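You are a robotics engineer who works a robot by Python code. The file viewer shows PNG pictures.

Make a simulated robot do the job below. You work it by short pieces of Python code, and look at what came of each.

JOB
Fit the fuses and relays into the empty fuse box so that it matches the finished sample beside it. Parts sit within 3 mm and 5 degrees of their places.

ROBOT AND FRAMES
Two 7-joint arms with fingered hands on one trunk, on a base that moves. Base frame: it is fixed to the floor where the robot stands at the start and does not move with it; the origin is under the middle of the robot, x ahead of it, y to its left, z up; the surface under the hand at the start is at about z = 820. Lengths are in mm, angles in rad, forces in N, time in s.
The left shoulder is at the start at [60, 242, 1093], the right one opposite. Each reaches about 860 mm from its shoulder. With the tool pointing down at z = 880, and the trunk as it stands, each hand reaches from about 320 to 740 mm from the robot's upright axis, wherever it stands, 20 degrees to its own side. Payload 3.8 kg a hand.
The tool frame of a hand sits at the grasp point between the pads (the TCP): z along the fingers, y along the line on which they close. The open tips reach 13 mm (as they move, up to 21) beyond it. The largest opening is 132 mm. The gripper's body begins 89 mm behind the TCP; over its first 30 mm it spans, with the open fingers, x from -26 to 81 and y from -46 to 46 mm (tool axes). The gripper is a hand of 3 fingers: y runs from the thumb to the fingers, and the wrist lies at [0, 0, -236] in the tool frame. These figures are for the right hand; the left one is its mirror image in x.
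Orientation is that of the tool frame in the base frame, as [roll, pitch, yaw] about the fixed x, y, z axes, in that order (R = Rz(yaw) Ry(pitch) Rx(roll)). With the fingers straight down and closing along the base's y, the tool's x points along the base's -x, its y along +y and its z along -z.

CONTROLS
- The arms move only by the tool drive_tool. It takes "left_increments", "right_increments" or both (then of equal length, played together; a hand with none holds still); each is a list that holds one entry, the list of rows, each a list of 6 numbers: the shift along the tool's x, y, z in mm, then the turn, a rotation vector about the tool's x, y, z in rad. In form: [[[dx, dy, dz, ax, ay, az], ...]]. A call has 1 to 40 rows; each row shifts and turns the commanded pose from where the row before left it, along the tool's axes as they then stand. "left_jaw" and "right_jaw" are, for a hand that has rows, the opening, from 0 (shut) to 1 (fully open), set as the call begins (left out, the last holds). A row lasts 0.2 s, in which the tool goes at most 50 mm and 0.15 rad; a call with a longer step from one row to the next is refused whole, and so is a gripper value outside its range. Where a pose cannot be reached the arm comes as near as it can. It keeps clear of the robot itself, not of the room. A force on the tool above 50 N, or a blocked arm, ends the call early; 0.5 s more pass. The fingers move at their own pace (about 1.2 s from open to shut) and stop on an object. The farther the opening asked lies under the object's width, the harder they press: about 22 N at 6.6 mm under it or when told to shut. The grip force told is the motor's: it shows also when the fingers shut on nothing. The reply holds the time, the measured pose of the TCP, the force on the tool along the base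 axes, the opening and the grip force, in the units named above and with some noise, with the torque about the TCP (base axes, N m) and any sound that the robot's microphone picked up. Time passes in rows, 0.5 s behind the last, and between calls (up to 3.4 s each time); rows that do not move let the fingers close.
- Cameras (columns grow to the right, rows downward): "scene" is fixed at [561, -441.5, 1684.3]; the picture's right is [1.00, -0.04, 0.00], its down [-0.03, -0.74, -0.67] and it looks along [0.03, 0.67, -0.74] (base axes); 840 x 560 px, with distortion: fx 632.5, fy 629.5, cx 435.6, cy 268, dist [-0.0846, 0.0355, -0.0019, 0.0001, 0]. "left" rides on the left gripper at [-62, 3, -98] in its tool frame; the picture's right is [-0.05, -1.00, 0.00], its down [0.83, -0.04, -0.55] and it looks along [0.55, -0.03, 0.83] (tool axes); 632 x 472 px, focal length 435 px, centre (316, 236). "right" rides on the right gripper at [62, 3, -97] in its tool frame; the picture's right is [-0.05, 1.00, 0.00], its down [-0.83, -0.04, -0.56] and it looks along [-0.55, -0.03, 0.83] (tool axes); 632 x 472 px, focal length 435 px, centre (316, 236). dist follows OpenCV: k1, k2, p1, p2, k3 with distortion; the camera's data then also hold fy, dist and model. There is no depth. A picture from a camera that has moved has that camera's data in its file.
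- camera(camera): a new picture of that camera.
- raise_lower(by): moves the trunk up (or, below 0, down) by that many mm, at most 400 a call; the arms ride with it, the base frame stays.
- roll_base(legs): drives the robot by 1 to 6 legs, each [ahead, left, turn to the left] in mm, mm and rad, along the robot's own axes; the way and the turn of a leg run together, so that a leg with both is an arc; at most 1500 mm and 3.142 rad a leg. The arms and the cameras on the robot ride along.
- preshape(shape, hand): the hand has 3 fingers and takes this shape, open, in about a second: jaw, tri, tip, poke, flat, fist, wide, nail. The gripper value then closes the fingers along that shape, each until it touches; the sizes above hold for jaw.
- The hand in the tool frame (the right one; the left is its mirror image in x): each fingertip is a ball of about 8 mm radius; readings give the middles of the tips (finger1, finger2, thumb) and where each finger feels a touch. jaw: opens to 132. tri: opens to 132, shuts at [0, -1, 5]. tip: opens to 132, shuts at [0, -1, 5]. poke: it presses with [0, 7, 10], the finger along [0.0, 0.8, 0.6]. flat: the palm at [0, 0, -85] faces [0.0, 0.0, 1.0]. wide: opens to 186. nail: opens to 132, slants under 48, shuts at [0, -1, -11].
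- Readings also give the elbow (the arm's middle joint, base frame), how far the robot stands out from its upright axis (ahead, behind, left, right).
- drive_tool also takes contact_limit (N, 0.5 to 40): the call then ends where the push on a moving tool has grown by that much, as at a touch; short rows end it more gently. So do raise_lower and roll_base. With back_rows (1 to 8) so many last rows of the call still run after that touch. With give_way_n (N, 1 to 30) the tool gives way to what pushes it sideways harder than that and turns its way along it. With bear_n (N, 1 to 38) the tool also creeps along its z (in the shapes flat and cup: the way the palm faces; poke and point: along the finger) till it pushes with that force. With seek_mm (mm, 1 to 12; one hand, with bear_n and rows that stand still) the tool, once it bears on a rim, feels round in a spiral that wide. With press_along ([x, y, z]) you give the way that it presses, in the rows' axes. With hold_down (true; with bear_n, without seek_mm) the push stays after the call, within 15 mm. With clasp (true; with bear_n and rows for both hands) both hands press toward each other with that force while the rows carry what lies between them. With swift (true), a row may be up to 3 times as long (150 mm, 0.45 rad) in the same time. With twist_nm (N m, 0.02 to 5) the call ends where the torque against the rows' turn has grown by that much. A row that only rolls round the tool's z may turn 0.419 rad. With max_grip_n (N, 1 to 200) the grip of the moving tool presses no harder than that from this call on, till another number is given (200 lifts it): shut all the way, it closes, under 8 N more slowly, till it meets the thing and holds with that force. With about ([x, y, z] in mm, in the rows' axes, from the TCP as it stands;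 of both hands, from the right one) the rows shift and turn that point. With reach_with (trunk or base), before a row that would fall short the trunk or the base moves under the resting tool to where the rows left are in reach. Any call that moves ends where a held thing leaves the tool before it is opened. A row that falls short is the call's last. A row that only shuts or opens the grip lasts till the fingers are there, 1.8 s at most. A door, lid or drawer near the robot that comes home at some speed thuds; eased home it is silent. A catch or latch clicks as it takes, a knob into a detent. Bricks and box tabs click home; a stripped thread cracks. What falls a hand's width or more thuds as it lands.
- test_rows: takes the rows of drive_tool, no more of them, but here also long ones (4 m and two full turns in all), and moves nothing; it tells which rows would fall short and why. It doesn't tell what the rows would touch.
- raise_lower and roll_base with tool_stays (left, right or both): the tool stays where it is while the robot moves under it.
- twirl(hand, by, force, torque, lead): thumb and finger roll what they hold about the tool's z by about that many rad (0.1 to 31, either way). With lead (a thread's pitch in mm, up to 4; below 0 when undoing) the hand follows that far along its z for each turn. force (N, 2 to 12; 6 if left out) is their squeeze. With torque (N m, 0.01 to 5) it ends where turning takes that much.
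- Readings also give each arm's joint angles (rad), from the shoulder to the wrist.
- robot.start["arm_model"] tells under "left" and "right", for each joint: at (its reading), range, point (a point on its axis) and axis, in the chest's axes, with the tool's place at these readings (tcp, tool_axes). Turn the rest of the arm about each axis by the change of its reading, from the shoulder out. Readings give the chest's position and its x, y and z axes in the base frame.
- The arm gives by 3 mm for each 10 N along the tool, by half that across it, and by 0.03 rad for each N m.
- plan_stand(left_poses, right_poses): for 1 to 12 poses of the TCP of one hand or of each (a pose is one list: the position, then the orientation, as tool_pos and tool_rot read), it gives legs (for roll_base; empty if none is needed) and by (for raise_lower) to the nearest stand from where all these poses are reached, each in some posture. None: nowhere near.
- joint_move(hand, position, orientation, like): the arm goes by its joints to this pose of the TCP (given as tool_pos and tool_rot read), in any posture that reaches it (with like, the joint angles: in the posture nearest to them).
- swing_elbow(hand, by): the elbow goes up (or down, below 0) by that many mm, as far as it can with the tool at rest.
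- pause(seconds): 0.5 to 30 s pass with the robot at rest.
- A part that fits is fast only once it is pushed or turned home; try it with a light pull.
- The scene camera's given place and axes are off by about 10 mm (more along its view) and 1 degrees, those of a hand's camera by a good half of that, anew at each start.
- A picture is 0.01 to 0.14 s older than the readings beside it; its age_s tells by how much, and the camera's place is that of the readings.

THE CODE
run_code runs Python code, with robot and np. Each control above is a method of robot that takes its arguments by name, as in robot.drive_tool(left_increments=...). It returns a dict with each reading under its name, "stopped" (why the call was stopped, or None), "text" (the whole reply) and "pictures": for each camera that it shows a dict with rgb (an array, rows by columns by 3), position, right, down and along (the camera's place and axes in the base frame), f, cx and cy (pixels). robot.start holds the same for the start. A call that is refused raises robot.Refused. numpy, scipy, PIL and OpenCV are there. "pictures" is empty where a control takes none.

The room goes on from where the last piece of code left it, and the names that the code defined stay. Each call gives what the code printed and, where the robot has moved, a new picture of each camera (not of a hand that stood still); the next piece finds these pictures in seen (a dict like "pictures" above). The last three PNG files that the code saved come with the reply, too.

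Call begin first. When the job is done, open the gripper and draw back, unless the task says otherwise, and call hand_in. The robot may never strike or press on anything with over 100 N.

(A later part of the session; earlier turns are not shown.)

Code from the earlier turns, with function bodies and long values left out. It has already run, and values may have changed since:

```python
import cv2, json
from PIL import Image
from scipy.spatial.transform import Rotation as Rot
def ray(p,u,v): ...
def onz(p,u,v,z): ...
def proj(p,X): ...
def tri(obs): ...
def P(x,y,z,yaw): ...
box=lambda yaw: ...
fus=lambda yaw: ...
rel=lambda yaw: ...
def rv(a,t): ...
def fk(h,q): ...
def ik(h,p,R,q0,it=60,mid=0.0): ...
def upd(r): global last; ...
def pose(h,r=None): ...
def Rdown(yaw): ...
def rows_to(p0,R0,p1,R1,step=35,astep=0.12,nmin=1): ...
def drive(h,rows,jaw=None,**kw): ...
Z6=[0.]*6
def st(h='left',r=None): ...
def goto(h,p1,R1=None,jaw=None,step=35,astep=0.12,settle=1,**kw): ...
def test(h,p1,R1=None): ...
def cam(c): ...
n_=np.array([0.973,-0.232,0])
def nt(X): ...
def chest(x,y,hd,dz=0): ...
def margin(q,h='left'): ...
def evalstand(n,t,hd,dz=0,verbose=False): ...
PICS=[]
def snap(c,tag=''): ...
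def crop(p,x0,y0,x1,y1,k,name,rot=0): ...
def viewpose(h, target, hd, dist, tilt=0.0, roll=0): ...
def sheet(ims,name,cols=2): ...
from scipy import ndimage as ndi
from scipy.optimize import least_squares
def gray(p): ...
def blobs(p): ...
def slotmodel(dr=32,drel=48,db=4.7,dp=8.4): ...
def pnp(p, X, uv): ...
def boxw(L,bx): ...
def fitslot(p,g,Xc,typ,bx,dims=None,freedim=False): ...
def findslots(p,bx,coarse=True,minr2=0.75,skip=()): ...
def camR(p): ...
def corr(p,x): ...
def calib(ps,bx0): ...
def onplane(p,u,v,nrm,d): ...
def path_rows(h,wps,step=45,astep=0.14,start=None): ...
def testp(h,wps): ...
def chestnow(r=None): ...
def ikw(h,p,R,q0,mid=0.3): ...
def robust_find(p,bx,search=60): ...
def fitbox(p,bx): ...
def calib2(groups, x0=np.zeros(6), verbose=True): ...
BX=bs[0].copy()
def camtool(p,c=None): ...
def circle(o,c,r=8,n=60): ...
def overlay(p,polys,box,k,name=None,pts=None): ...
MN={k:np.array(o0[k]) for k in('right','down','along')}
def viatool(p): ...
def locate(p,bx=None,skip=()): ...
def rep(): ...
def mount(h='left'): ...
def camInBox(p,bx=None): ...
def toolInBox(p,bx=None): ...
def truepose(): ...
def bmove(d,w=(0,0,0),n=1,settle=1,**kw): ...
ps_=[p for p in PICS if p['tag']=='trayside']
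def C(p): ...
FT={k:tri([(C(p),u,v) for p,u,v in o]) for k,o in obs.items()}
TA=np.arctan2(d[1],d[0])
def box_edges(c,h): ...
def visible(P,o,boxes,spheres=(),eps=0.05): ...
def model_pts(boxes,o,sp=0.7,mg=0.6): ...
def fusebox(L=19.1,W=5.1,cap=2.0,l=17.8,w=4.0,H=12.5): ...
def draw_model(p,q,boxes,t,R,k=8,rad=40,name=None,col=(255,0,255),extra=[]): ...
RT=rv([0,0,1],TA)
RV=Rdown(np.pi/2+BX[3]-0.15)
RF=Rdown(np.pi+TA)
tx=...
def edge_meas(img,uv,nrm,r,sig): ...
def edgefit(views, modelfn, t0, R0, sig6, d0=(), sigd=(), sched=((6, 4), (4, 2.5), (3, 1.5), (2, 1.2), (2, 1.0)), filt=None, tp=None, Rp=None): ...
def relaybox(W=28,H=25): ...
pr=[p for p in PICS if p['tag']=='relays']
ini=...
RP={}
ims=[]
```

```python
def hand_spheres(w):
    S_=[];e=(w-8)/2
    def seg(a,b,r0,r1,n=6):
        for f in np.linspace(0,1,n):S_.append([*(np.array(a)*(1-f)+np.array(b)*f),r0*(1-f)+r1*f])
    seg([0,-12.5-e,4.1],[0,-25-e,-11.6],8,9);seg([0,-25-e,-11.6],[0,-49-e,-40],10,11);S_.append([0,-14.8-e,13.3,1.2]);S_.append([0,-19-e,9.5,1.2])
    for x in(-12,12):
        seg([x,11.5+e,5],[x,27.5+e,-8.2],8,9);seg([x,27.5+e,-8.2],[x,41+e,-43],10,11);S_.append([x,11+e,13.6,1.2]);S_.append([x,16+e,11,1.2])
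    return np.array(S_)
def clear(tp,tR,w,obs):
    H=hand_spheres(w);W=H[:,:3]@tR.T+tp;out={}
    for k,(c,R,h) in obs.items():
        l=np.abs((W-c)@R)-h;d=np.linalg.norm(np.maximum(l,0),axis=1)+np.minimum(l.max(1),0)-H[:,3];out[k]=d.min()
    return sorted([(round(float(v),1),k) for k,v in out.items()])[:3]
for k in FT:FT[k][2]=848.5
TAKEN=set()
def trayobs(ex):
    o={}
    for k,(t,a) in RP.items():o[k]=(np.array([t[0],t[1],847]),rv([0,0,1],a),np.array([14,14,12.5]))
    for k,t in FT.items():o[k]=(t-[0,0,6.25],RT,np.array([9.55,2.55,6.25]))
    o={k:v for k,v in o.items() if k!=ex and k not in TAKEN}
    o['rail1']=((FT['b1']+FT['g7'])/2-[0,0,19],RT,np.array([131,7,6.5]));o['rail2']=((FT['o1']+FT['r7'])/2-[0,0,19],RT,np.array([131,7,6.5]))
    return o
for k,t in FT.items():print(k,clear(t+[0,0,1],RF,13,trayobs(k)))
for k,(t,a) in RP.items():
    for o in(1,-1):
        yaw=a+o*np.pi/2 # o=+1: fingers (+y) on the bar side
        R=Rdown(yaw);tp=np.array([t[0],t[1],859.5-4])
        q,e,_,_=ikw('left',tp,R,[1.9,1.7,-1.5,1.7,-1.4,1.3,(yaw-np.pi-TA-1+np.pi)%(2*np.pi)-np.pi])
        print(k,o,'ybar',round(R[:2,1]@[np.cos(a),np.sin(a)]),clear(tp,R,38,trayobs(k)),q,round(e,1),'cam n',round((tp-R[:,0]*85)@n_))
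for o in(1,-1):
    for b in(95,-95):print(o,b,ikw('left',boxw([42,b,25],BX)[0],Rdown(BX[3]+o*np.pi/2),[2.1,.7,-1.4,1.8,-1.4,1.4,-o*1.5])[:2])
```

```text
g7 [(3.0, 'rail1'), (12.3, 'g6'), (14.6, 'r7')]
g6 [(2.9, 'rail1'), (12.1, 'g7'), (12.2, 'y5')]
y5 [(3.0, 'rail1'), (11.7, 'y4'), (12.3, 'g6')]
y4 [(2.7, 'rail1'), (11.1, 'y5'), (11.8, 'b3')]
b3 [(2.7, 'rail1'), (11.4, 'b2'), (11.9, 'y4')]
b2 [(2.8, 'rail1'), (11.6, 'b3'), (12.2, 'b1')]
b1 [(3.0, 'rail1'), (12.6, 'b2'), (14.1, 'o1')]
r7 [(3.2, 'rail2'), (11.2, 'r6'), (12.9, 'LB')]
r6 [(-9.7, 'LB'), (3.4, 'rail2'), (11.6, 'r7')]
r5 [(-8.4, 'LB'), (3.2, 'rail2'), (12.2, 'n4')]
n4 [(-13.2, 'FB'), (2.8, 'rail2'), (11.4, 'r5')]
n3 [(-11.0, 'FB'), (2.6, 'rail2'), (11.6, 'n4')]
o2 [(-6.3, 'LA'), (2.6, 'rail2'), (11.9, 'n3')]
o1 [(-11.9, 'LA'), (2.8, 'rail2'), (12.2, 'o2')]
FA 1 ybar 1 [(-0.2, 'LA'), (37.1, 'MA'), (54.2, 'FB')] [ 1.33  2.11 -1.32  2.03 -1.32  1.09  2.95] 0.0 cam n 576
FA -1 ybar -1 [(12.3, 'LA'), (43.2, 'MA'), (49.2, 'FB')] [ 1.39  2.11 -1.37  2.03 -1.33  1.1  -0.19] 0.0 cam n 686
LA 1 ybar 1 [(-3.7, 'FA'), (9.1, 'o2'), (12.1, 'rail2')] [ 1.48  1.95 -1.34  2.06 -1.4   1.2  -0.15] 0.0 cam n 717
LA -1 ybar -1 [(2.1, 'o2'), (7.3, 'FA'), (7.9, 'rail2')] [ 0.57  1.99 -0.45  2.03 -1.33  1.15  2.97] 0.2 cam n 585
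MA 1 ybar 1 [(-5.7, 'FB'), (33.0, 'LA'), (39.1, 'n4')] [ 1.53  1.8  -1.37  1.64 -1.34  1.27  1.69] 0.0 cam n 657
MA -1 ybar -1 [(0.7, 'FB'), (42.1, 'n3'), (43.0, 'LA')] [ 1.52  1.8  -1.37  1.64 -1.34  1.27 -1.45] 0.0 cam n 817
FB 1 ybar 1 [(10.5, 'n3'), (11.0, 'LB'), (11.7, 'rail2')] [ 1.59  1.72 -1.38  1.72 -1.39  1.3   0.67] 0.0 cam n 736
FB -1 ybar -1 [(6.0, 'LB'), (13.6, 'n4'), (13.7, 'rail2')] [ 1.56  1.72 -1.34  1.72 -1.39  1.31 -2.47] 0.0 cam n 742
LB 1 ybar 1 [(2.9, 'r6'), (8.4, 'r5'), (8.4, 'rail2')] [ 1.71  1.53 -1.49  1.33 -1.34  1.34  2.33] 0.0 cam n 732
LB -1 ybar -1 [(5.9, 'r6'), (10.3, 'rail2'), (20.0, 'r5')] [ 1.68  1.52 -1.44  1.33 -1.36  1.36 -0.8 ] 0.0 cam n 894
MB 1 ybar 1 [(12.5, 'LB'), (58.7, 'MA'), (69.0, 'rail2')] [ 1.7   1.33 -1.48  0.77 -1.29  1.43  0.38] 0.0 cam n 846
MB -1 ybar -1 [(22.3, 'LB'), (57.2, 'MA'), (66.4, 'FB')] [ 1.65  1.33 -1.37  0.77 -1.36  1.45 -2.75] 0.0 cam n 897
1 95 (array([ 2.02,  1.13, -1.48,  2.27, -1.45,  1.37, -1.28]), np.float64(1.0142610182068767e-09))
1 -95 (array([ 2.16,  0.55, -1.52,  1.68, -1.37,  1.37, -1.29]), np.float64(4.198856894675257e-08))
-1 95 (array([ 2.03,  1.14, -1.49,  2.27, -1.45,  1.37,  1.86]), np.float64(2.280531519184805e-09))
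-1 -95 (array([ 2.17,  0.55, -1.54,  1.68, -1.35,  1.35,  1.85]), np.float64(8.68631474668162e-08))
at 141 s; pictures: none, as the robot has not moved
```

```python
tg=boxw(np.array([25,10,15.]),BX)[0]
for hd in(0.85,1.0,1.15,1.3):
    p1,R1=viewpose('right',tg,BX[3]+hd,320,0.72);tx=testp('right',[(p1+[0,0,20],R1),(p1,R1)]);print(hd,p1,(p1-BX[:3])@rv([0,0,1],BX[3]),tx[:400])
```

```text
0.85 [423.25  13.97 931.9 ] [-110.59 -134.35   65.85] right hand would fall short: row 5, 6 (row 5: joint 4 at its end (1 is at the shoulder); short by 8.0 mm and 0.017 rad; the last pose is in reach with the trunk moved by -200.0 mm; with reach_with the robot looks for a place from which the rows are in reach)
right fingertips at the last pose, as now bent (base frame): [[375.0, 69.0, 920.0], [389.0, 80.0, 936.0], [471.0, -45.0, 929.0]]
1.0 [442.02  -9.01 931.9 ] [ -87.5  -152.99   65.85] right hand would fall short: row 5 (row 5: joint 4 at its end (1 is at the shoulder); short by 7.0 mm and 0.017 rad; another posture of the arm reaches the last pose; with reach_with the robot looks for a place from which the rows are in reach)
right fingertips at the last pose, as now bent (base frame): [[386.0, 38.0, 920.0], [399.0, 51.0, 936.0], [498.0, -60.0, 929.0]]
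1.15 [464.02 -28.94 931.9 ] [ -61.88 -167.97   65.85] every row is in reach
right fingertips at the last pose, as now bent (base frame): [[402.0, 9.0, 920.0], [412.0, 24.0, 936.0], [527.0, -71.0, 929.0]]
1.3 [488.74 -45.35 931.9 ] [ -34.31 -178.95   65.85] every row is in reach
right fingertips at the last pose, as now bent (base frame): [[421.0, -17.0, 921.0], [430.0, -1.0, 936.0], [558.0, -78.0, 930.0]]
at 141 s; pictures: scene
```

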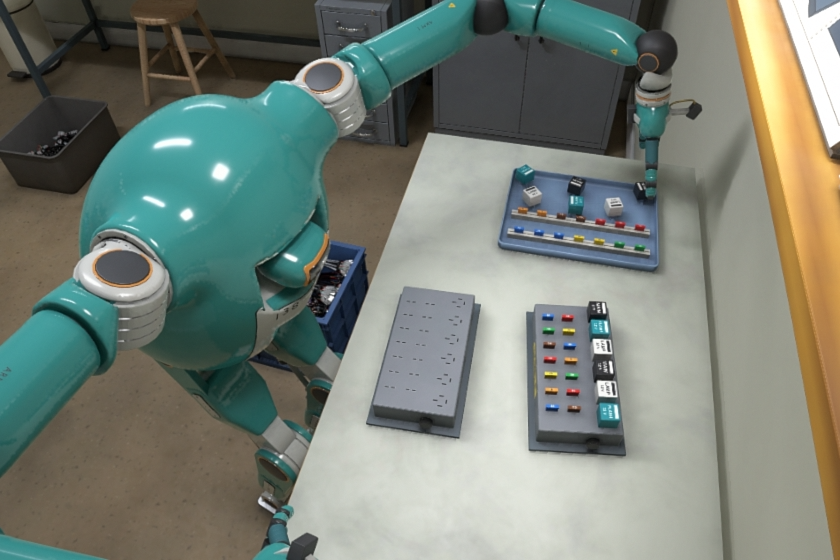

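```python
p1,R1=viewpose('right',tg,BX[3]+1.15,320,0.72)
goto('right',p1+[0,0,20],R1);goto('right',p1,R1);st('right');PSIDE,RSIDE=p1,R1
upd(robot.preshape(shape='jaw',hand='left'))
def yawof(R):return np.arctan2(R[1,0],R[0,0])
def fly(wps,jaw=None,step=40,astep=0.14,settle=2,h='left',**kw):
    rows=path_rows(h,wps,step,astep)
    tx=robot.test_rows(**{h+'_increments':[rows[:40]]})['text']
    if not tx.startswith('every'):print('NOT MOVED',tx);raise RuntimeError('reach')
    rows+=[Z6]*settle
    for i in range(0,len(rows),40):
        r=drive(h,rows[i:i+40],jaw=jaw,**kw)
        if r['stopped']:print('STOP',r['stopped']);raise RuntimeError('stopped')
    return r
RELZ=859.5
def relay_look(k,o):
    p=snap('left','rl');q=C(p);t,a=RP[k];t=np.array([t[0],t[1],RELZ])
    t,R,d,inf=edgefit([(p,q)],relaybox,t,rv([0,0,1],a),[3,3,1.0,.004,.004,.2],[27.6,24.7],[.01,.01])
    RP[k]=(t,yawof(R));tl=p['tR'].T@(t-(q['position']-p['tR']@mount()['position']))
    print('relay',t,round(yawof(R),3),'q',round(inf['q'],2),'in tool',tl,'dyaw',round((yawof(R)+o*np.pi/2-yawof(p['tR'])+np.pi)%(2*np.pi)-np.pi,3))
    return p,q,t,R,tl
k,o='FA',-1
t,a=RP[k];RG=Rdown(a+o*np.pi/2)
fly([([900,500,950],None),([t[0],t[1],950],RG),([t[0],t[1],895],RG)],jaw=44/132);st()
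p,q,t,R,tl=relay_look(k,o);draw_model(p,q,relaybox(27.6,24.7),t,R,k=5,rad=90,name='a.png');
```

```text
t 143.1 right [462.6, -27.9, 933.3] [3.135, 0.723, -2.204] F [-1.1, 0.5, 0.3] w 131.9 g 0.0 q [1.602, 1.857, -1.288, 2.449, 2.15, -0.684, -2.318]  
t 146.9 left [780.7, 552.3, 894.9] [-3.133, 0.003, -2.511] F [0.7, -0.6, 0.2] w 43.6 g 0.0 q [1.92, 2.149, -1.712, 2.042, -1.374, 1.314, -0.169]  
relay [780.1  554.93 857.86] -0.942 q 0.56 in tool [-0.78  3.02 36.44] dyaw -0.001
at 147 s; pictures: scene, right, left, a.png
```

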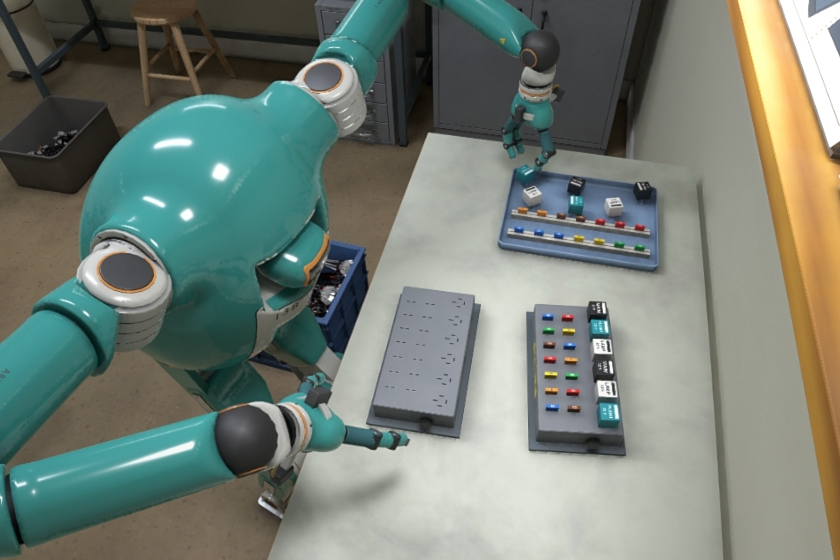

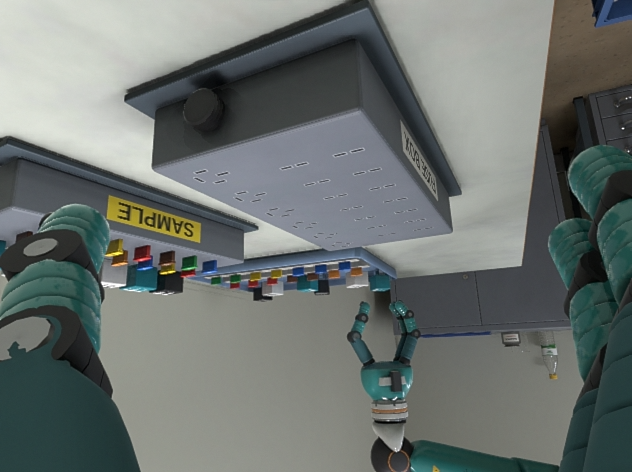

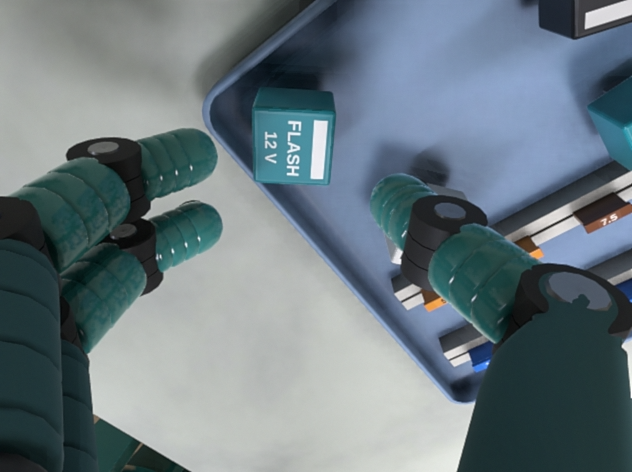

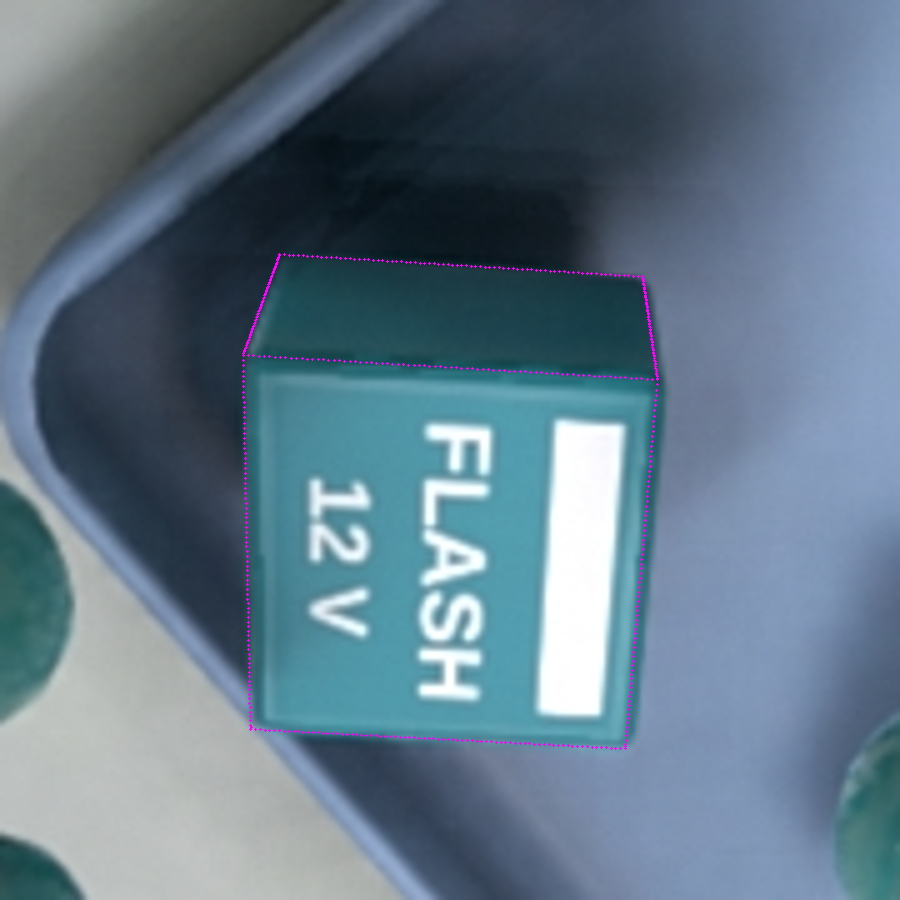

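```python
def fit_tip(p,c0,side):
    o=mount();img=p['rgb'].astype(np.float32);c=np.array(c0,float)
    uv0=proj(o,c)[0];rad=8*434.7/np.linalg.norm(c-o['position'])
    th=np.radians(np.linspace(-100,55,40) if side>0 else np.linspace(-215,-70,40))
    for r,sg in((8,5),(4,2),(2,1)):
        nr=np.c_[np.cos(th),np.sin(th)];uv=uv0+rad*nr;off,w=edge_meas(img,uv,nr,r,sg);m=uv+nr*off[:,None]
        s=least_squares(lambda x:w*(np.linalg.norm(m-x[:2],axis=1)-x[2]),np.r_[uv0,rad],loss='soft_l1',f_scale=0.4);uv0,rad=s.x[:2],s.x[2]
    oo,d=ray(o,*uv0);X=oo+d*(c[2]-oo[2])/d[2]
    return X,rad*np.linalg.norm(X-oo)/434.7*(d@o['along'])**1.5,uv0,rad
pf=[p]+[x for x in PICS if x['tag'] in('fing','fingers') and x['cam']=='left']
for pp in pf:
    polys=[]
    for c,sd in zip(pp['tips'],(1,1,-1)):
        X,r_,uv,rad=fit_tip(pp,[c[0],c[1],5 if sd>0 else 4.1],sd);print(c,X,round(r_,2))
        th=np.linspace(0,6.3,50);polys.append((uv+rad*np.c_[np.cos(th),np.sin(th)],(255,0,0)))
    if pp is p:overlay(p,polys,(130,100,450,280),4,'a.png')
# general edge-model fitter
def gfit(views,ptsfn,t0,R0,sig6,d0=(),sigd=(),sched=((6,4),(4,2.5),(3,1.5),(2,1.2),(2,1.0)),tp=None,Rp=None,filt=None):
    # ptsfn(o,d) -> P,T,valid,weight with a fixed number of points
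    d0=np.array(d0,float);tp=t0 if tp is None else tp;Rp=R0 if Rp is None else Rp
    x=np.r_[Rp.T@(t0-tp),Rot.from_matrix(Rp.T@R0).as_rotvec(),np.zeros(len(d0))];sg=np.r_[sig6,sigd]
    def un(x):return tp+Rp@x[:3],Rp@Rot.from_rotvec(x[3:6]).as_matrix(),d0+x[6:]
    imgs=[p['rgb'].astype(np.float32) for p,q in views]
    for r,sig in sched:
        t,R,d=un(x);M=[]
        for (p,q),img in zip(views,imgs):
            o=R.T@(q['position']-t);P,T,k,w0=ptsfn(o,d);W=P@R.T+t
            if filt is not None:k=k&filt(p,q,W)
            W=W[k];uv=proj(q,W);e=proj(q,W+0.1*T[k]@R.T)-uv;ln=np.linalg.norm(e,axis=1);e/=ln[:,None];nr=np.c_[-e[:,1],e[:,0]]
            off,w=edge_meas(img,uv,nr,r,sig);w=w*w0[k]*np.sqrt(np.minimum(ln*7/2,1))
            M.append((q,o,k,P[k],uv+nr*off[:,None],nr,w))
        def res(x):
            t,R,d=un(x);out=[]
            for q,o,k,P,m,nr,w in M:
                if len(d0):P=ptsfn(o,d)[0][k]
                rr=((proj(q,P@R.T+t)-m)*nr).sum(1);s_=max(0.35,sig*0.35)
                out.append(w*np.sign(rr)*np.sqrt(np.log1p((rr/s_)**2))*s_/0.35*0.5)
            return np.concatenate(out+[x/sg])
        s=least_squares(res,x,x_scale=np.r_[[.3]*3,[.02]*3,[.3]*len(d0)],max_nfev=15);x=s.x
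    t,R,d=un(x);f=s.fun[:-len(x)];w=np.concatenate([m[-1] for m in M])
    sd=np.sqrt(np.diag(np.linalg.inv(s.jac.T@s.jac)))
    return t,R,d,dict(q=float(np.sum((np.abs(f)<0.5*w)&(w>0))/len(f)),n=len(f),sd=sd,cost=s.cost,x=x)
def rbox_sil(o,c,h,r,n=24):
    P=[];T=[];V=[];hi=np.array(h)-r;c=np.array(c,float)
    for ax in range(3):
        o1,o2=[i for i in range(3) if i!=ax];tv=np.eye(3)[ax]
        for s1 in(-1,1):
            for s2 in(-1,1):
                a=c.copy();a[o1]+=s1*hi[o1];a[o2]+=s2*hi[o2];v=o-a;nn=np.cross(tv,v);nn/=np.linalg.norm(nn)
                if nn[o1]*s1+nn[o2]*s2<0:nn=-nn
                P.append(a+r*nn+np.outer(np.linspace(-1,1,n)*(hi[ax]-0.5),tv));T.append(np.tile(tv,(n,1)));V.append(np.full(n,nn[o1]*s1>=0 and nn[o2]*s2>=0))
    return np.vstack(P),np.vstack(T),np.concatenate(V)
def rect(x0,x1,y0,y1,z,nx,ny,m=0.5):
    xs=np.linspace(x0+m,x1-m,nx);ys=np.linspace(y0+m,y1-m,ny)
    P=np.vstack([np.c_[xs,np.full(nx,y),np.full(nx,z)] for y in(y0,y1)]+[np.c_[np.full(ny,x),ys,np.full(ny,z)] for x in(x0,x1)])
    return P,np.vstack([np.tile([1.,0,0],(2*nx,1)),np.tile([0,1.,0],(2*ny,1))])
RD=np.array([28,25,1.2,6.8,11.5,10.8])
def relaypts(o,d):
    W,H,r,x0,x1,yb=d if len(d) else RD
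    P,T,V=rbox_sil(o,[0,0,-H/2],[W/2,W/2,H/2],r);P2,T2=rect(x0,x1,-yb,yb,0.1,8,20)
    return np.vstack([P,P2]),np.vstack([T,T2]),np.r_[V,np.full(len(P2),o[2]>0)],np.ones(len(P)+len(P2))
def gdraw(p,q,fn,t,R,k=5,rad=80,name=None,d=(),filt=None,col=(255,0,255)):
    P,T,V,w=fn(R.T@(q['position']-t),d);W=P@R.T+t
    if filt is not None:V=V&filt(p,q,W)
    uv=proj(q,W[V]);c=proj(q,t-R[:,2]*5)[0].round();bx=(c[0]-rad,c[1]-rad,c[0]+rad,c[1]+rad);im=overlay(p,[],bx,k)
    for u in uv:cv2.circle(im,tuple(int(a) for a in np.round((u-bx[:2]+0.5)*k-0.5)),1,col,-1)
    if name:Image.fromarray(im).save(name)
    return im
for kk,pp in(('FA',p),('FA',pr[0]),('LA',pr[0]),('MA',pr[1]),('FB',pr[1]),('LB',pr[1]),('LB',pr[2]),('MB',pr[2]),('FB',ps_[1]),('LB',ps_[1])):
    t,a=RP[kk];t,R,d,inf=gfit([(pp,C(pp))],relaypts,np.r_[t[:2],RELZ],rv([0,0,1],a),[3,3,1,.003,.003,.1],RD,[.01,1,1,1,1,1]);print(kk,t,d,round(inf['q'],2))
    if pp is p:gdraw(p,C(p),relaypts,t,R,k=6,name='b.png',d=d)
```

```text
Traceback (most recent call last):
  File "code42", line 15, in <module>
    X,r_,uv,rad=fit_tip(pp,[c[0],c[1],5 if sd>0 else 4.1],sd);print(c,X,round(r_,2))
                ~~~~~~~^^^^^^^^^^^^^^^^^^^^^^^^^^^^^^^^^^^^^^
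  File "code42", line 4, in fit_tip
    uv0=proj(o,c)[0];rad=8*434.7/np.linalg.norm(c-o['position'])
        ~~~~^^^^^
  File "code2", line 18, in proj
    f=p['f'];fy=p.get('fy',f)
      ~^^^^^
KeyError: 'f'
at 147 s; pictures: none, as the robot has not moved
```

```python
MN.update(f=434.7,cx=316.,cy=236.)
for pp in pf:
    polys=[]
    for c,sd in zip(pp['tips'],(1,1,-1)):
        X,r_,uv,rad=fit_tip(pp,[c[0],c[1],5 if sd>0 else 4.1],sd);print(c,X,round(r_,2))
        th=np.linspace(0,6.3,50);polys.append((uv+rad*np.c_[np.cos(th),np.sin(th)],(255,0,0)))
    if pp is p:overlay(p,polys,(130,100,450,280),4,'a.png')
def gfit(views,ptsfn,t0,R0,sig6,d0=(),sigd=(),sched=((6,4),(4,2.5),(3,1.5),(2,1.2),(2,1.0)),tp=None,Rp=None,filt=None):
    d0=np.array(d0,float);tp=t0 if tp is None else tp;Rp=R0 if Rp is None else Rp
    x=np.r_[Rp.T@(t0-tp),Rot.from_matrix(Rp.T@R0).as_rotvec(),np.zeros(len(d0))];sg=np.r_[sig6,sigd]
    def un(x):return tp+Rp@x[:3],Rp@Rot.from_rotvec(x[3:6]).as_matrix(),d0+x[6:]
    imgs=[p['rgb'].astype(np.float32) for p,q in views]
    for r,sig in sched:
        t,R,d=un(x);M=[]
        for (p,q),img in zip(views,imgs):
            o=R.T@(q['position']-t);P,T,k,w0=ptsfn(o,d);W=P@R.T+t
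            if filt is not None:k=k&filt(p,q,W)
            W=W[k];uv=proj(q,W);e=proj(q,W+0.1*T[k]@R.T)-uv;ln=np.linalg.norm(e,axis=1);e/=ln[:,None];nr=np.c_[-e[:,1],e[:,0]]
            off,w=edge_meas(img,uv,nr,r,sig);w=w*w0[k]*np.sqrt(np.minimum(ln*7/2,1))
            M.append((q,o,k,P[k],uv+nr*off[:,None],nr,w))
        def res(x):
            t,R,d=un(x);out=[]
            for q,o,k,P,m,nr,w in M:
                if len(d0):P=ptsfn(o,d)[0][k]
                rr=((proj(q,P@R.T+t)-m)*nr).sum(1);s_=max(0.35,sig*0.35)
                out.append(w*np.sign(rr)*np.sqrt(np.log1p((rr/s_)**2))*s_/0.35*0.5)
            return np.concatenate(out+[x/sg])
        s=least_squares(res,x,x_scale=np.r_[[.3]*3,[.02]*3,[.3]*len(d0)],max_nfev=15);x=s.x
    t,R,d=un(x);f=s.fun[:-len(x)];w=np.concatenate([m[-1] for m in M])
    sd=np.sqrt(np.diag(np.linalg.inv(s.jac.T@s.jac)))
    return t,R,d,dict(q=float(np.sum((np.abs(f)<0.5*w)&(w>0))/len(f)),n=len(f),sd=sd,cost=s.cost,x=x)
def rbox_sil(o,c,h,r,n=24):
    P=[];T=[];V=[];hi=np.array(h)-r;c=np.array(c,float)
    for ax in range(3):
        o1,o2=[i for i in range(3) if i!=ax];tv=np.eye(3)[ax]
        for s1 in(-1,1):
            for s2 in(-1,1):
                a=c.copy();a[o1]+=s1*hi[o1];a[o2]+=s2*hi[o2];v=o-a;nn=np.cross(tv,v);nn/=np.linalg.norm(nn)
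                if nn[o1]*s1+nn[o2]*s2<0:nn=-nn
                P.append(a+r*nn+np.outer(np.linspace(-1,1,n)*(hi[ax]-0.5),tv));T.append(np.tile(tv,(n,1)));V.append(np.full(n,nn[o1]*s1>=0 and nn[o2]*s2>=0))
    return np.vstack(P),np.vstack(T),np.concatenate(V)
def rect(x0,x1,y0,y1,z,nx,ny,m=0.5):
    xs=np.linspace(x0+m,x1-m,nx);ys=np.linspace(y0+m,y1-m,ny)
    P=np.vstack([np.c_[xs,np.full(nx,y),np.full(nx,z)] for y in(y0,y1)]+[np.c_[np.full(ny,x),ys,np.full(ny,z)] for x in(x0,x1)])
    return P,np.vstack([np.tile([1.,0,0],(2*nx,1)),np.tile([0,1.,0],(2*ny,1))])
RD=np.array([28,25,1.2,6.8,11.5,10.8])
def relaypts(o,d):
    W,H,r,x0,x1,yb=d if len(d) else RD
    P,T,V=rbox_sil(o,[0,0,-H/2],[W/2,W/2,H/2],r);P2,T2=rect(x0,x1,-yb,yb,0.1,8,20)
    return np.vstack([P,P2]),np.vstack([T,T2]),np.r_[V,np.full(len(P2),o[2]>0)],np.ones(len(P)+len(P2))
def gdraw(p,q,fn,t,R,k=5,rad=80,name=None,d=(),filt=None,col=(255,0,255)):
    P,T,V,w=fn(R.T@(q['position']-t),d);W=P@R.T+t
    if filt is not None:V=V&filt(p,q,W)
    uv=proj(q,W[V]);c=proj(q,t-R[:,2]*5)[0].round();bx=(c[0]-rad,c[1]-rad,c[0]+rad,c[1]+rad);im=overlay(p,[],bx,k)
    for u in uv:cv2.circle(im,tuple(int(a) for a in np.round((u-bx[:2]+0.5)*k-0.5)),1,col,-1)
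    if name:Image.fromarray(im).save(name)
    return im
for kk,pp in(('FA',p),('FA',pr[0]),('LA',pr[0]),('MA',pr[1]),('FB',pr[1]),('LB',pr[1]),('LB',pr[2]),('MB',pr[2]),('FB',ps_[1]),('LB',ps_[1])):
    t,a=RP[kk];t,R,d,inf=gfit([(pp,C(pp))],relaypts,np.r_[t[:2],RELZ],rv([0,0,1],a),[3,3,1,.003,.003,.1],RD,[.01,1,1,1,1,1]);print(kk,t,d,round(inf['q'],2))
    if pp is p:gdraw(p,C(p),relaypts,t,R,k=6,name='b.png',d=d)
```

```text
[-11.2, 29.8, 4.6] [-10.23  30.41   5.  ] 7.58
[11.9, 30.5, 5.9] [12.68 30.14  5.  ] 7.43
[0.0, -30.0, 3.8] [  0.85 -29.98   4.1 ] 8.5
[-12.3, 11.7, 5.3] [-10.16  12.78   5.  ] 7.72
[11.7, 11.8, 4.6] [12.74 12.49  5.  ] 7.66
[-0.1, -13.9, 4.1] [  0.15 -13.07   4.1 ] 8.19
[-11.9, 11.0, 4.9] [-10.56  12.17   5.  ] 7.96
[12.3, 11.1, 5.1] [12.34 11.98  5.  ] 7.8
[-0.3, -13.5, 3.6] [  0.07 -12.13   4.1 ] 8.08
[-11.7, 12.3, 5.0] [-10.5   13.07   5.  ] 7.99
[12.3, 11.8, 5.0] [12.61 13.03  5.  ] 8.02
[0.1, -12.8, 4.1] [  0.45 -12.18   4.1 ] 8.17
FA [780.92 555.07 860.34] [28.   25.26  1.46  6.68 11.31 10.77] 0.96
FA [780.84 556.04 859.4 ] [28.   25.27  1.73  6.57 11.31 10.78] 0.88
LA [785.19 487.96 858.82] [28.   25.26  1.19  6.8  11.05 10.56] 0.76
MA [880.56 516.28 859.06] [28.   25.3   1.66  6.6  11.33 10.85] 0.86
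FB [869.26 458.19 859.22] [28.   23.95  3.69  7.67 12.5  10.84] 0.62
LB [942.94 450.45 859.42] [28.   24.97  1.33  6.87 11.23 10.62] 0.86
LB [942.45 449.83 858.81] [28.   25.72  1.37  6.86 11.18 10.61] 0.81
MB [1013.86  495.29  859.84] [28.   24.91  1.81  6.65 11.38 10.8 ] 0.89
FB [868.51 459.09 859.31] [28.   25.51  0.93  6.96 11.71 10.84] 0.81
LB [943.03 450.41 859.67] [28.   25.18  1.23  6.82 10.8  10.66] 0.96
at 147 s; pictures: a.png, b.png
```

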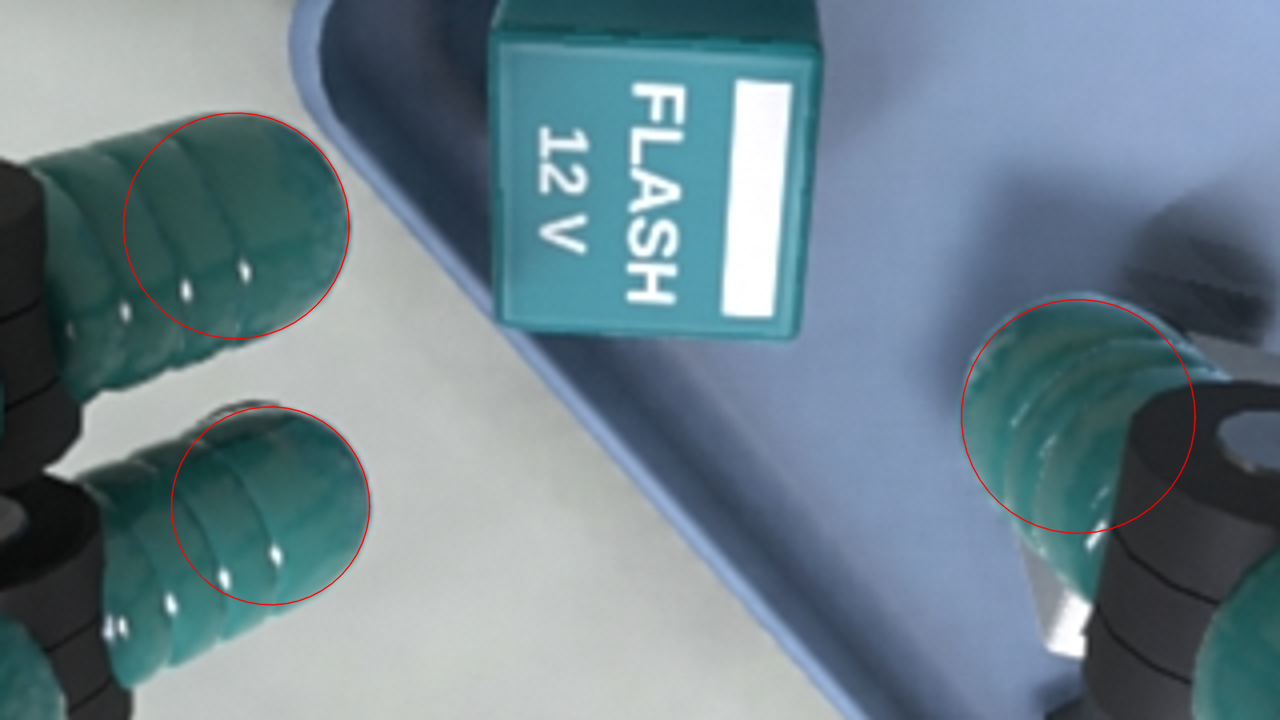

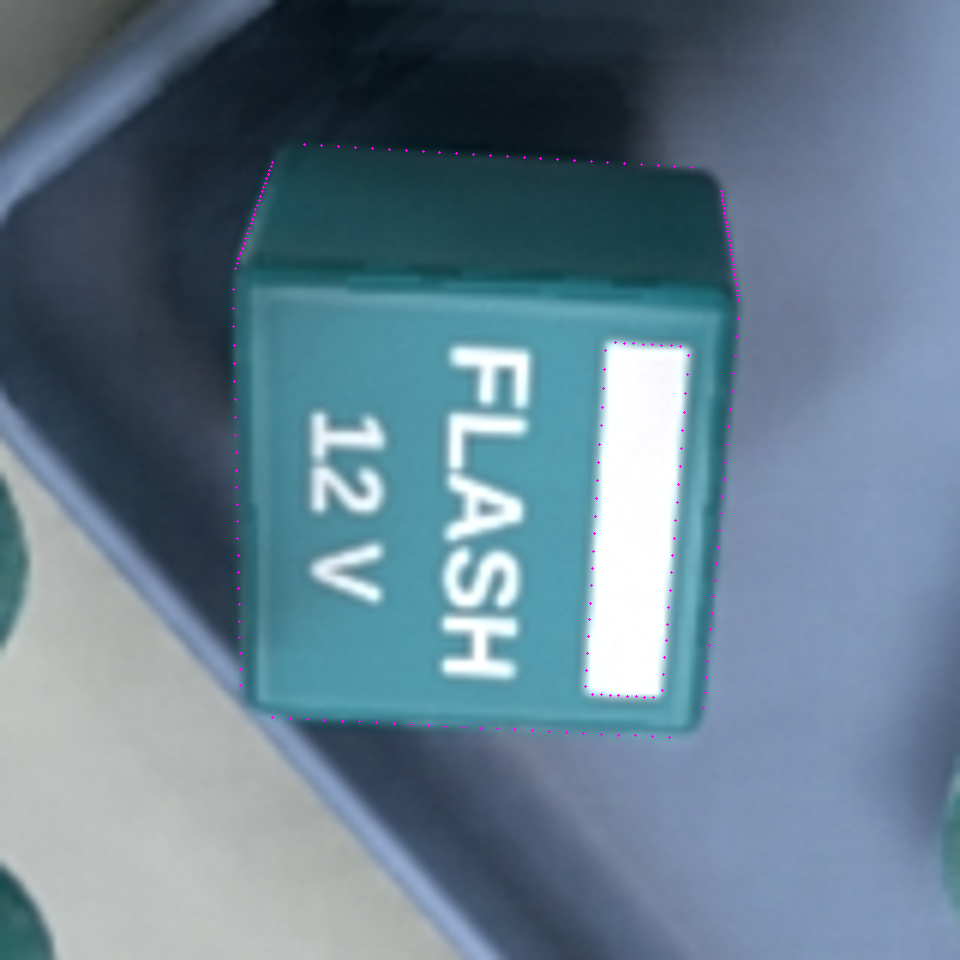

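```python
RD=np.array([28,25.2,1.45,6.75,11.25,10.7]);GC=np.array([0.9,0.2])
MT=mount()
def occl(p,q,W,mg=0.8):
    tp=np.array(p['tips']);w=(tp[0,1]+tp[1,1])/2-tp[2,1]-16
    H=hand_spheres(w);H=H[H[:,3]>2].copy();H[:,0]=H[:,0]*11.5/12+GC[0];H[:,1]+=((tp[0,1]+tp[1,1])/2+tp[2,1])/2+0.5+GC[1]
    o=MT['position'];D=W-o;L=np.linalg.norm(D,axis=1);D=D/L[:,None];c=H[:,:3]-o
    s=D@c.T;dist=np.sqrt(np.maximum((c**2).sum(1)[None]-s**2,0))
    return ~((dist<H[:,3]+mg)&(s<L[:,None]+2)).any(1)
def RrelT(o):return Rdown(o*np.pi/2).T   # nominal relay axes in tool frame
def tmove(d,w=(0,0,0),step=8,settle=1,**kw):
    rows=rows_to(np.zeros(3),np.eye(3),np.array(d,float),Rot.from_rotvec(w).as_matrix(),step,0.08)
    return drive('left',rows+[Z6]*settle,**kw)
def relay_tool(o,t0,R0=None,sig=(2,2,1.5,.004,.004,.1),name=None,p=None,sched=((6,4),(4,2.5),(3,1.5),(2,1.2),(2,1.0))):
    p=p or snap('left','rl')
    if R0 is None:
        # upright in the room, heading nominal
        R0=p['tR'].T@rv([0,0,1],yawof(p['tR'])-o*np.pi/2)
    t,R,d,inf=gfit([(p,MT)],relaypts,np.array(t0,float),R0,sig,filt=occl,sched=sched)
    w=Rot.from_matrix(R@RrelT(o).T).as_rotvec()
    print('  relay in tool',t,'rot mrad',(w*1000).round(0),'q',round(inf['q'],2),inf['n'],'pin',t+R@[0,0,-36.5])
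    im=gdraw(p,MT,relaypts,t,R,k=4,rad=100,name=name,filt=occl)
    return t,R,w,inf,im
t,R,w,inf,im=relay_tool(o,[-0.8,3,35])
tgt=np.array([GC[0],GC[1],-5.])
d=t-tgt;tmove([d[0],d[1],d[2]-17],w)
t,R,w,inf,im1=relay_tool(o,tgt+[0,0,17])
r=tmove(t-tgt,w,step=5,jaw=40/132,contact_limit=3);st()
t,R,w,inf,im2=relay_tool(o,tgt);sheet([im1,im2],'a.png')
```

```text
relay in tool [-2.06  2.7  33.97] rot mrad [-9.  2.  3.] q 0.96 200 pin [-1.99  3.03 70.46]
  relay in tool [ 2.29 -1.01 12.41] rot mrad [ 5. -3.  3.] q 0.91 200 pin [ 2.17 -1.21 48.91]
t 149.1 left [780.7, 557.0, 855.0] [3.141, 0.008, -2.518] F [-0.2, 1.1, 0.6] w 39.1 g 0.0 q [1.847, 2.11, -1.777, 2.039, -1.421, 1.187, -0.169]  
  relay in tool [ 1.18 -0.39 -5.37] rot mrad [ 1.  5. -5.] q 0.81 200 pin [ 1.37 -0.42 31.13]
at 149 s; pictures: scene, left, a.png
```

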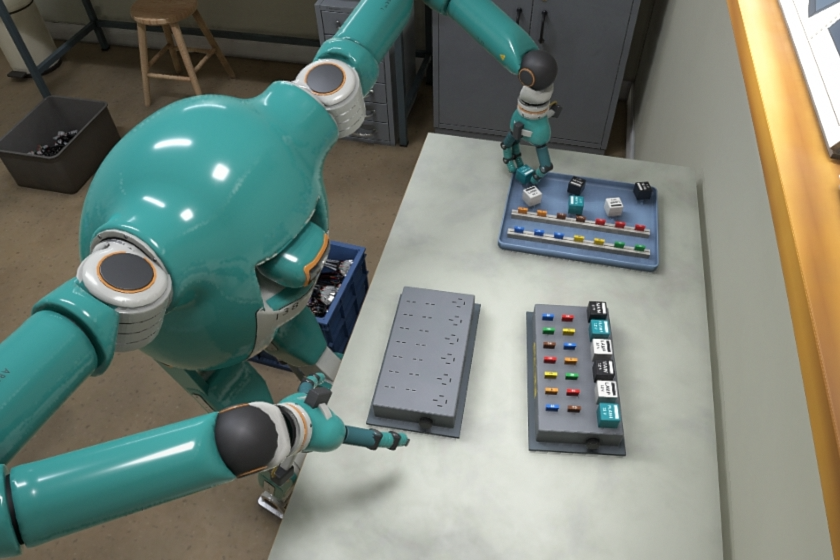

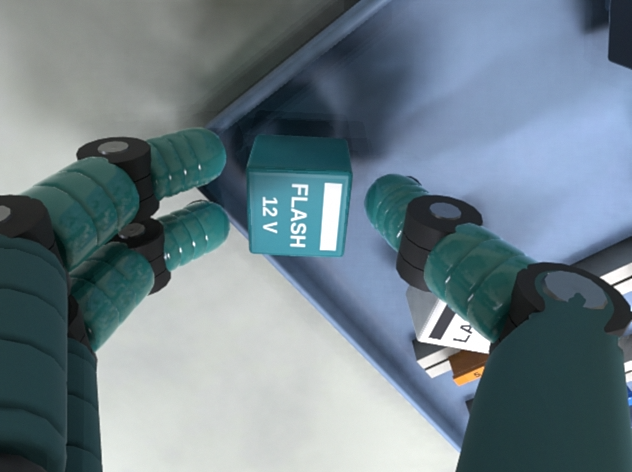

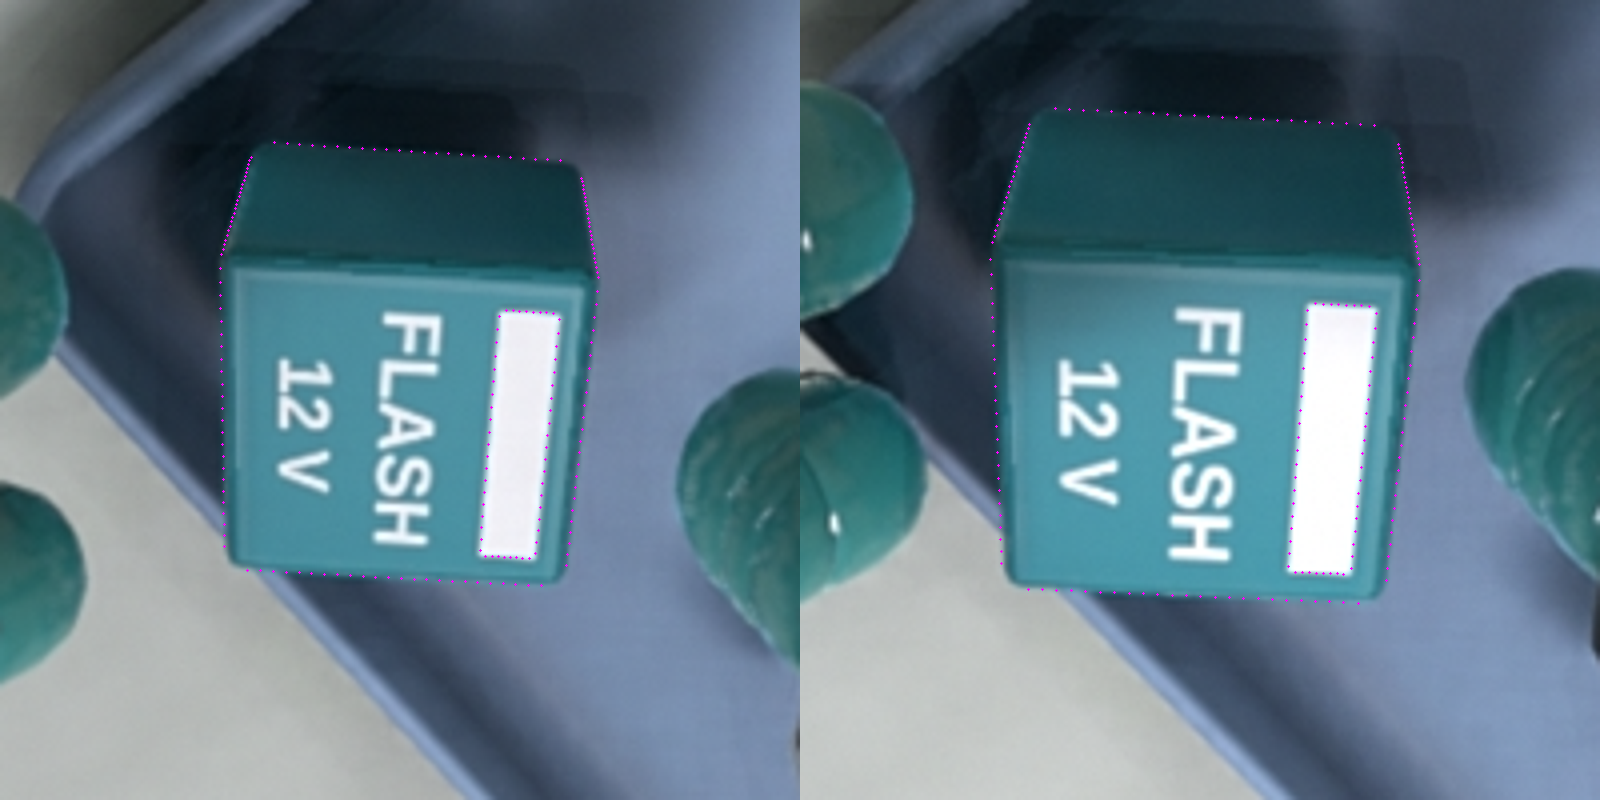

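```python
def short(r):print('   ',' | '.join(x for x in r['text'].split('\n') if not x.startswith(('right','chest','stands','trunk','robot','left_elbow','left_joint','left joints','left_shape'))))
r=drive('left',[Z6]*4,jaw=0);short(r)
FREE=(2,2,1.5,.1,.1,.1)
t,R,w,inf,im1=relay_tool(o,t,R,FREE)
r=tmove([0,0,-40],step=8,settle=2);short(r)
t,R,w,inf,im2=relay_tool(o,t,R,FREE);print(inf['sd']);sheet([im1,im2],'a.png')
```

```text
time: 150.9 | left_tool_pos: [780.7, 557.0, 855.1] | left_tool_rot: [3.141, 0.008, -2.52] | left_ft_force: [0.4, -0.7, 0.1] | left_mean force: [-0.03, 0.15, -0.02] | left_wrist_torque: [0.01, 0.01, 0.01] | left_grip_width: 24.2 | left_grasp_force: 21.5 | left_fingertips: [[-12.5, 20.8, 5.1], [12.3, 20.1, 4.9], [0.3, -19.9, 3.4]] | left_touch: [[-11.3, 14.1, 5.5], [12.1, 14.3, 4.9], [0.8, -13.5, 3.6]]
  relay in tool [ 1.33  1.   -5.71] rot mrad [27.  2. -8.] q 0.77 187 pin [ 1.39  0.01 30.77]
    time: 152.4 | left_tool_pos: [780.6, 555.9, 896.2] | left_tool_rot: [3.141, 0.008, -2.52] | left_ft_force: [-0.4, 0.6, -0.4] | left_mean force: [-0.14, 0.42, 0.11] | left_wrist_torque: [-0.02, 0.01, 0.01] | left_grip_width: 24.2 | left_grasp_force: 21.8 | left_fingertips: [[-12.5, 20.8, 5.1], [12.3, 20.1, 4.9], [0.3, -19.9, 3.4]] | left_touch: [[-12.5, 13.6, 5.3], [12.4, 14.4, 4.6], [-0.5, -13.7, 4.2]]
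  relay in tool [ 1.63  0.96 -5.14] rot mrad [18.  6. -5.] q 0.83 185 pin [ 1.86  0.31 31.35]
[0.03 0.11 0.16 0.   0.01 0.  ]
at 152 s; pictures: scene, left, a.png
```

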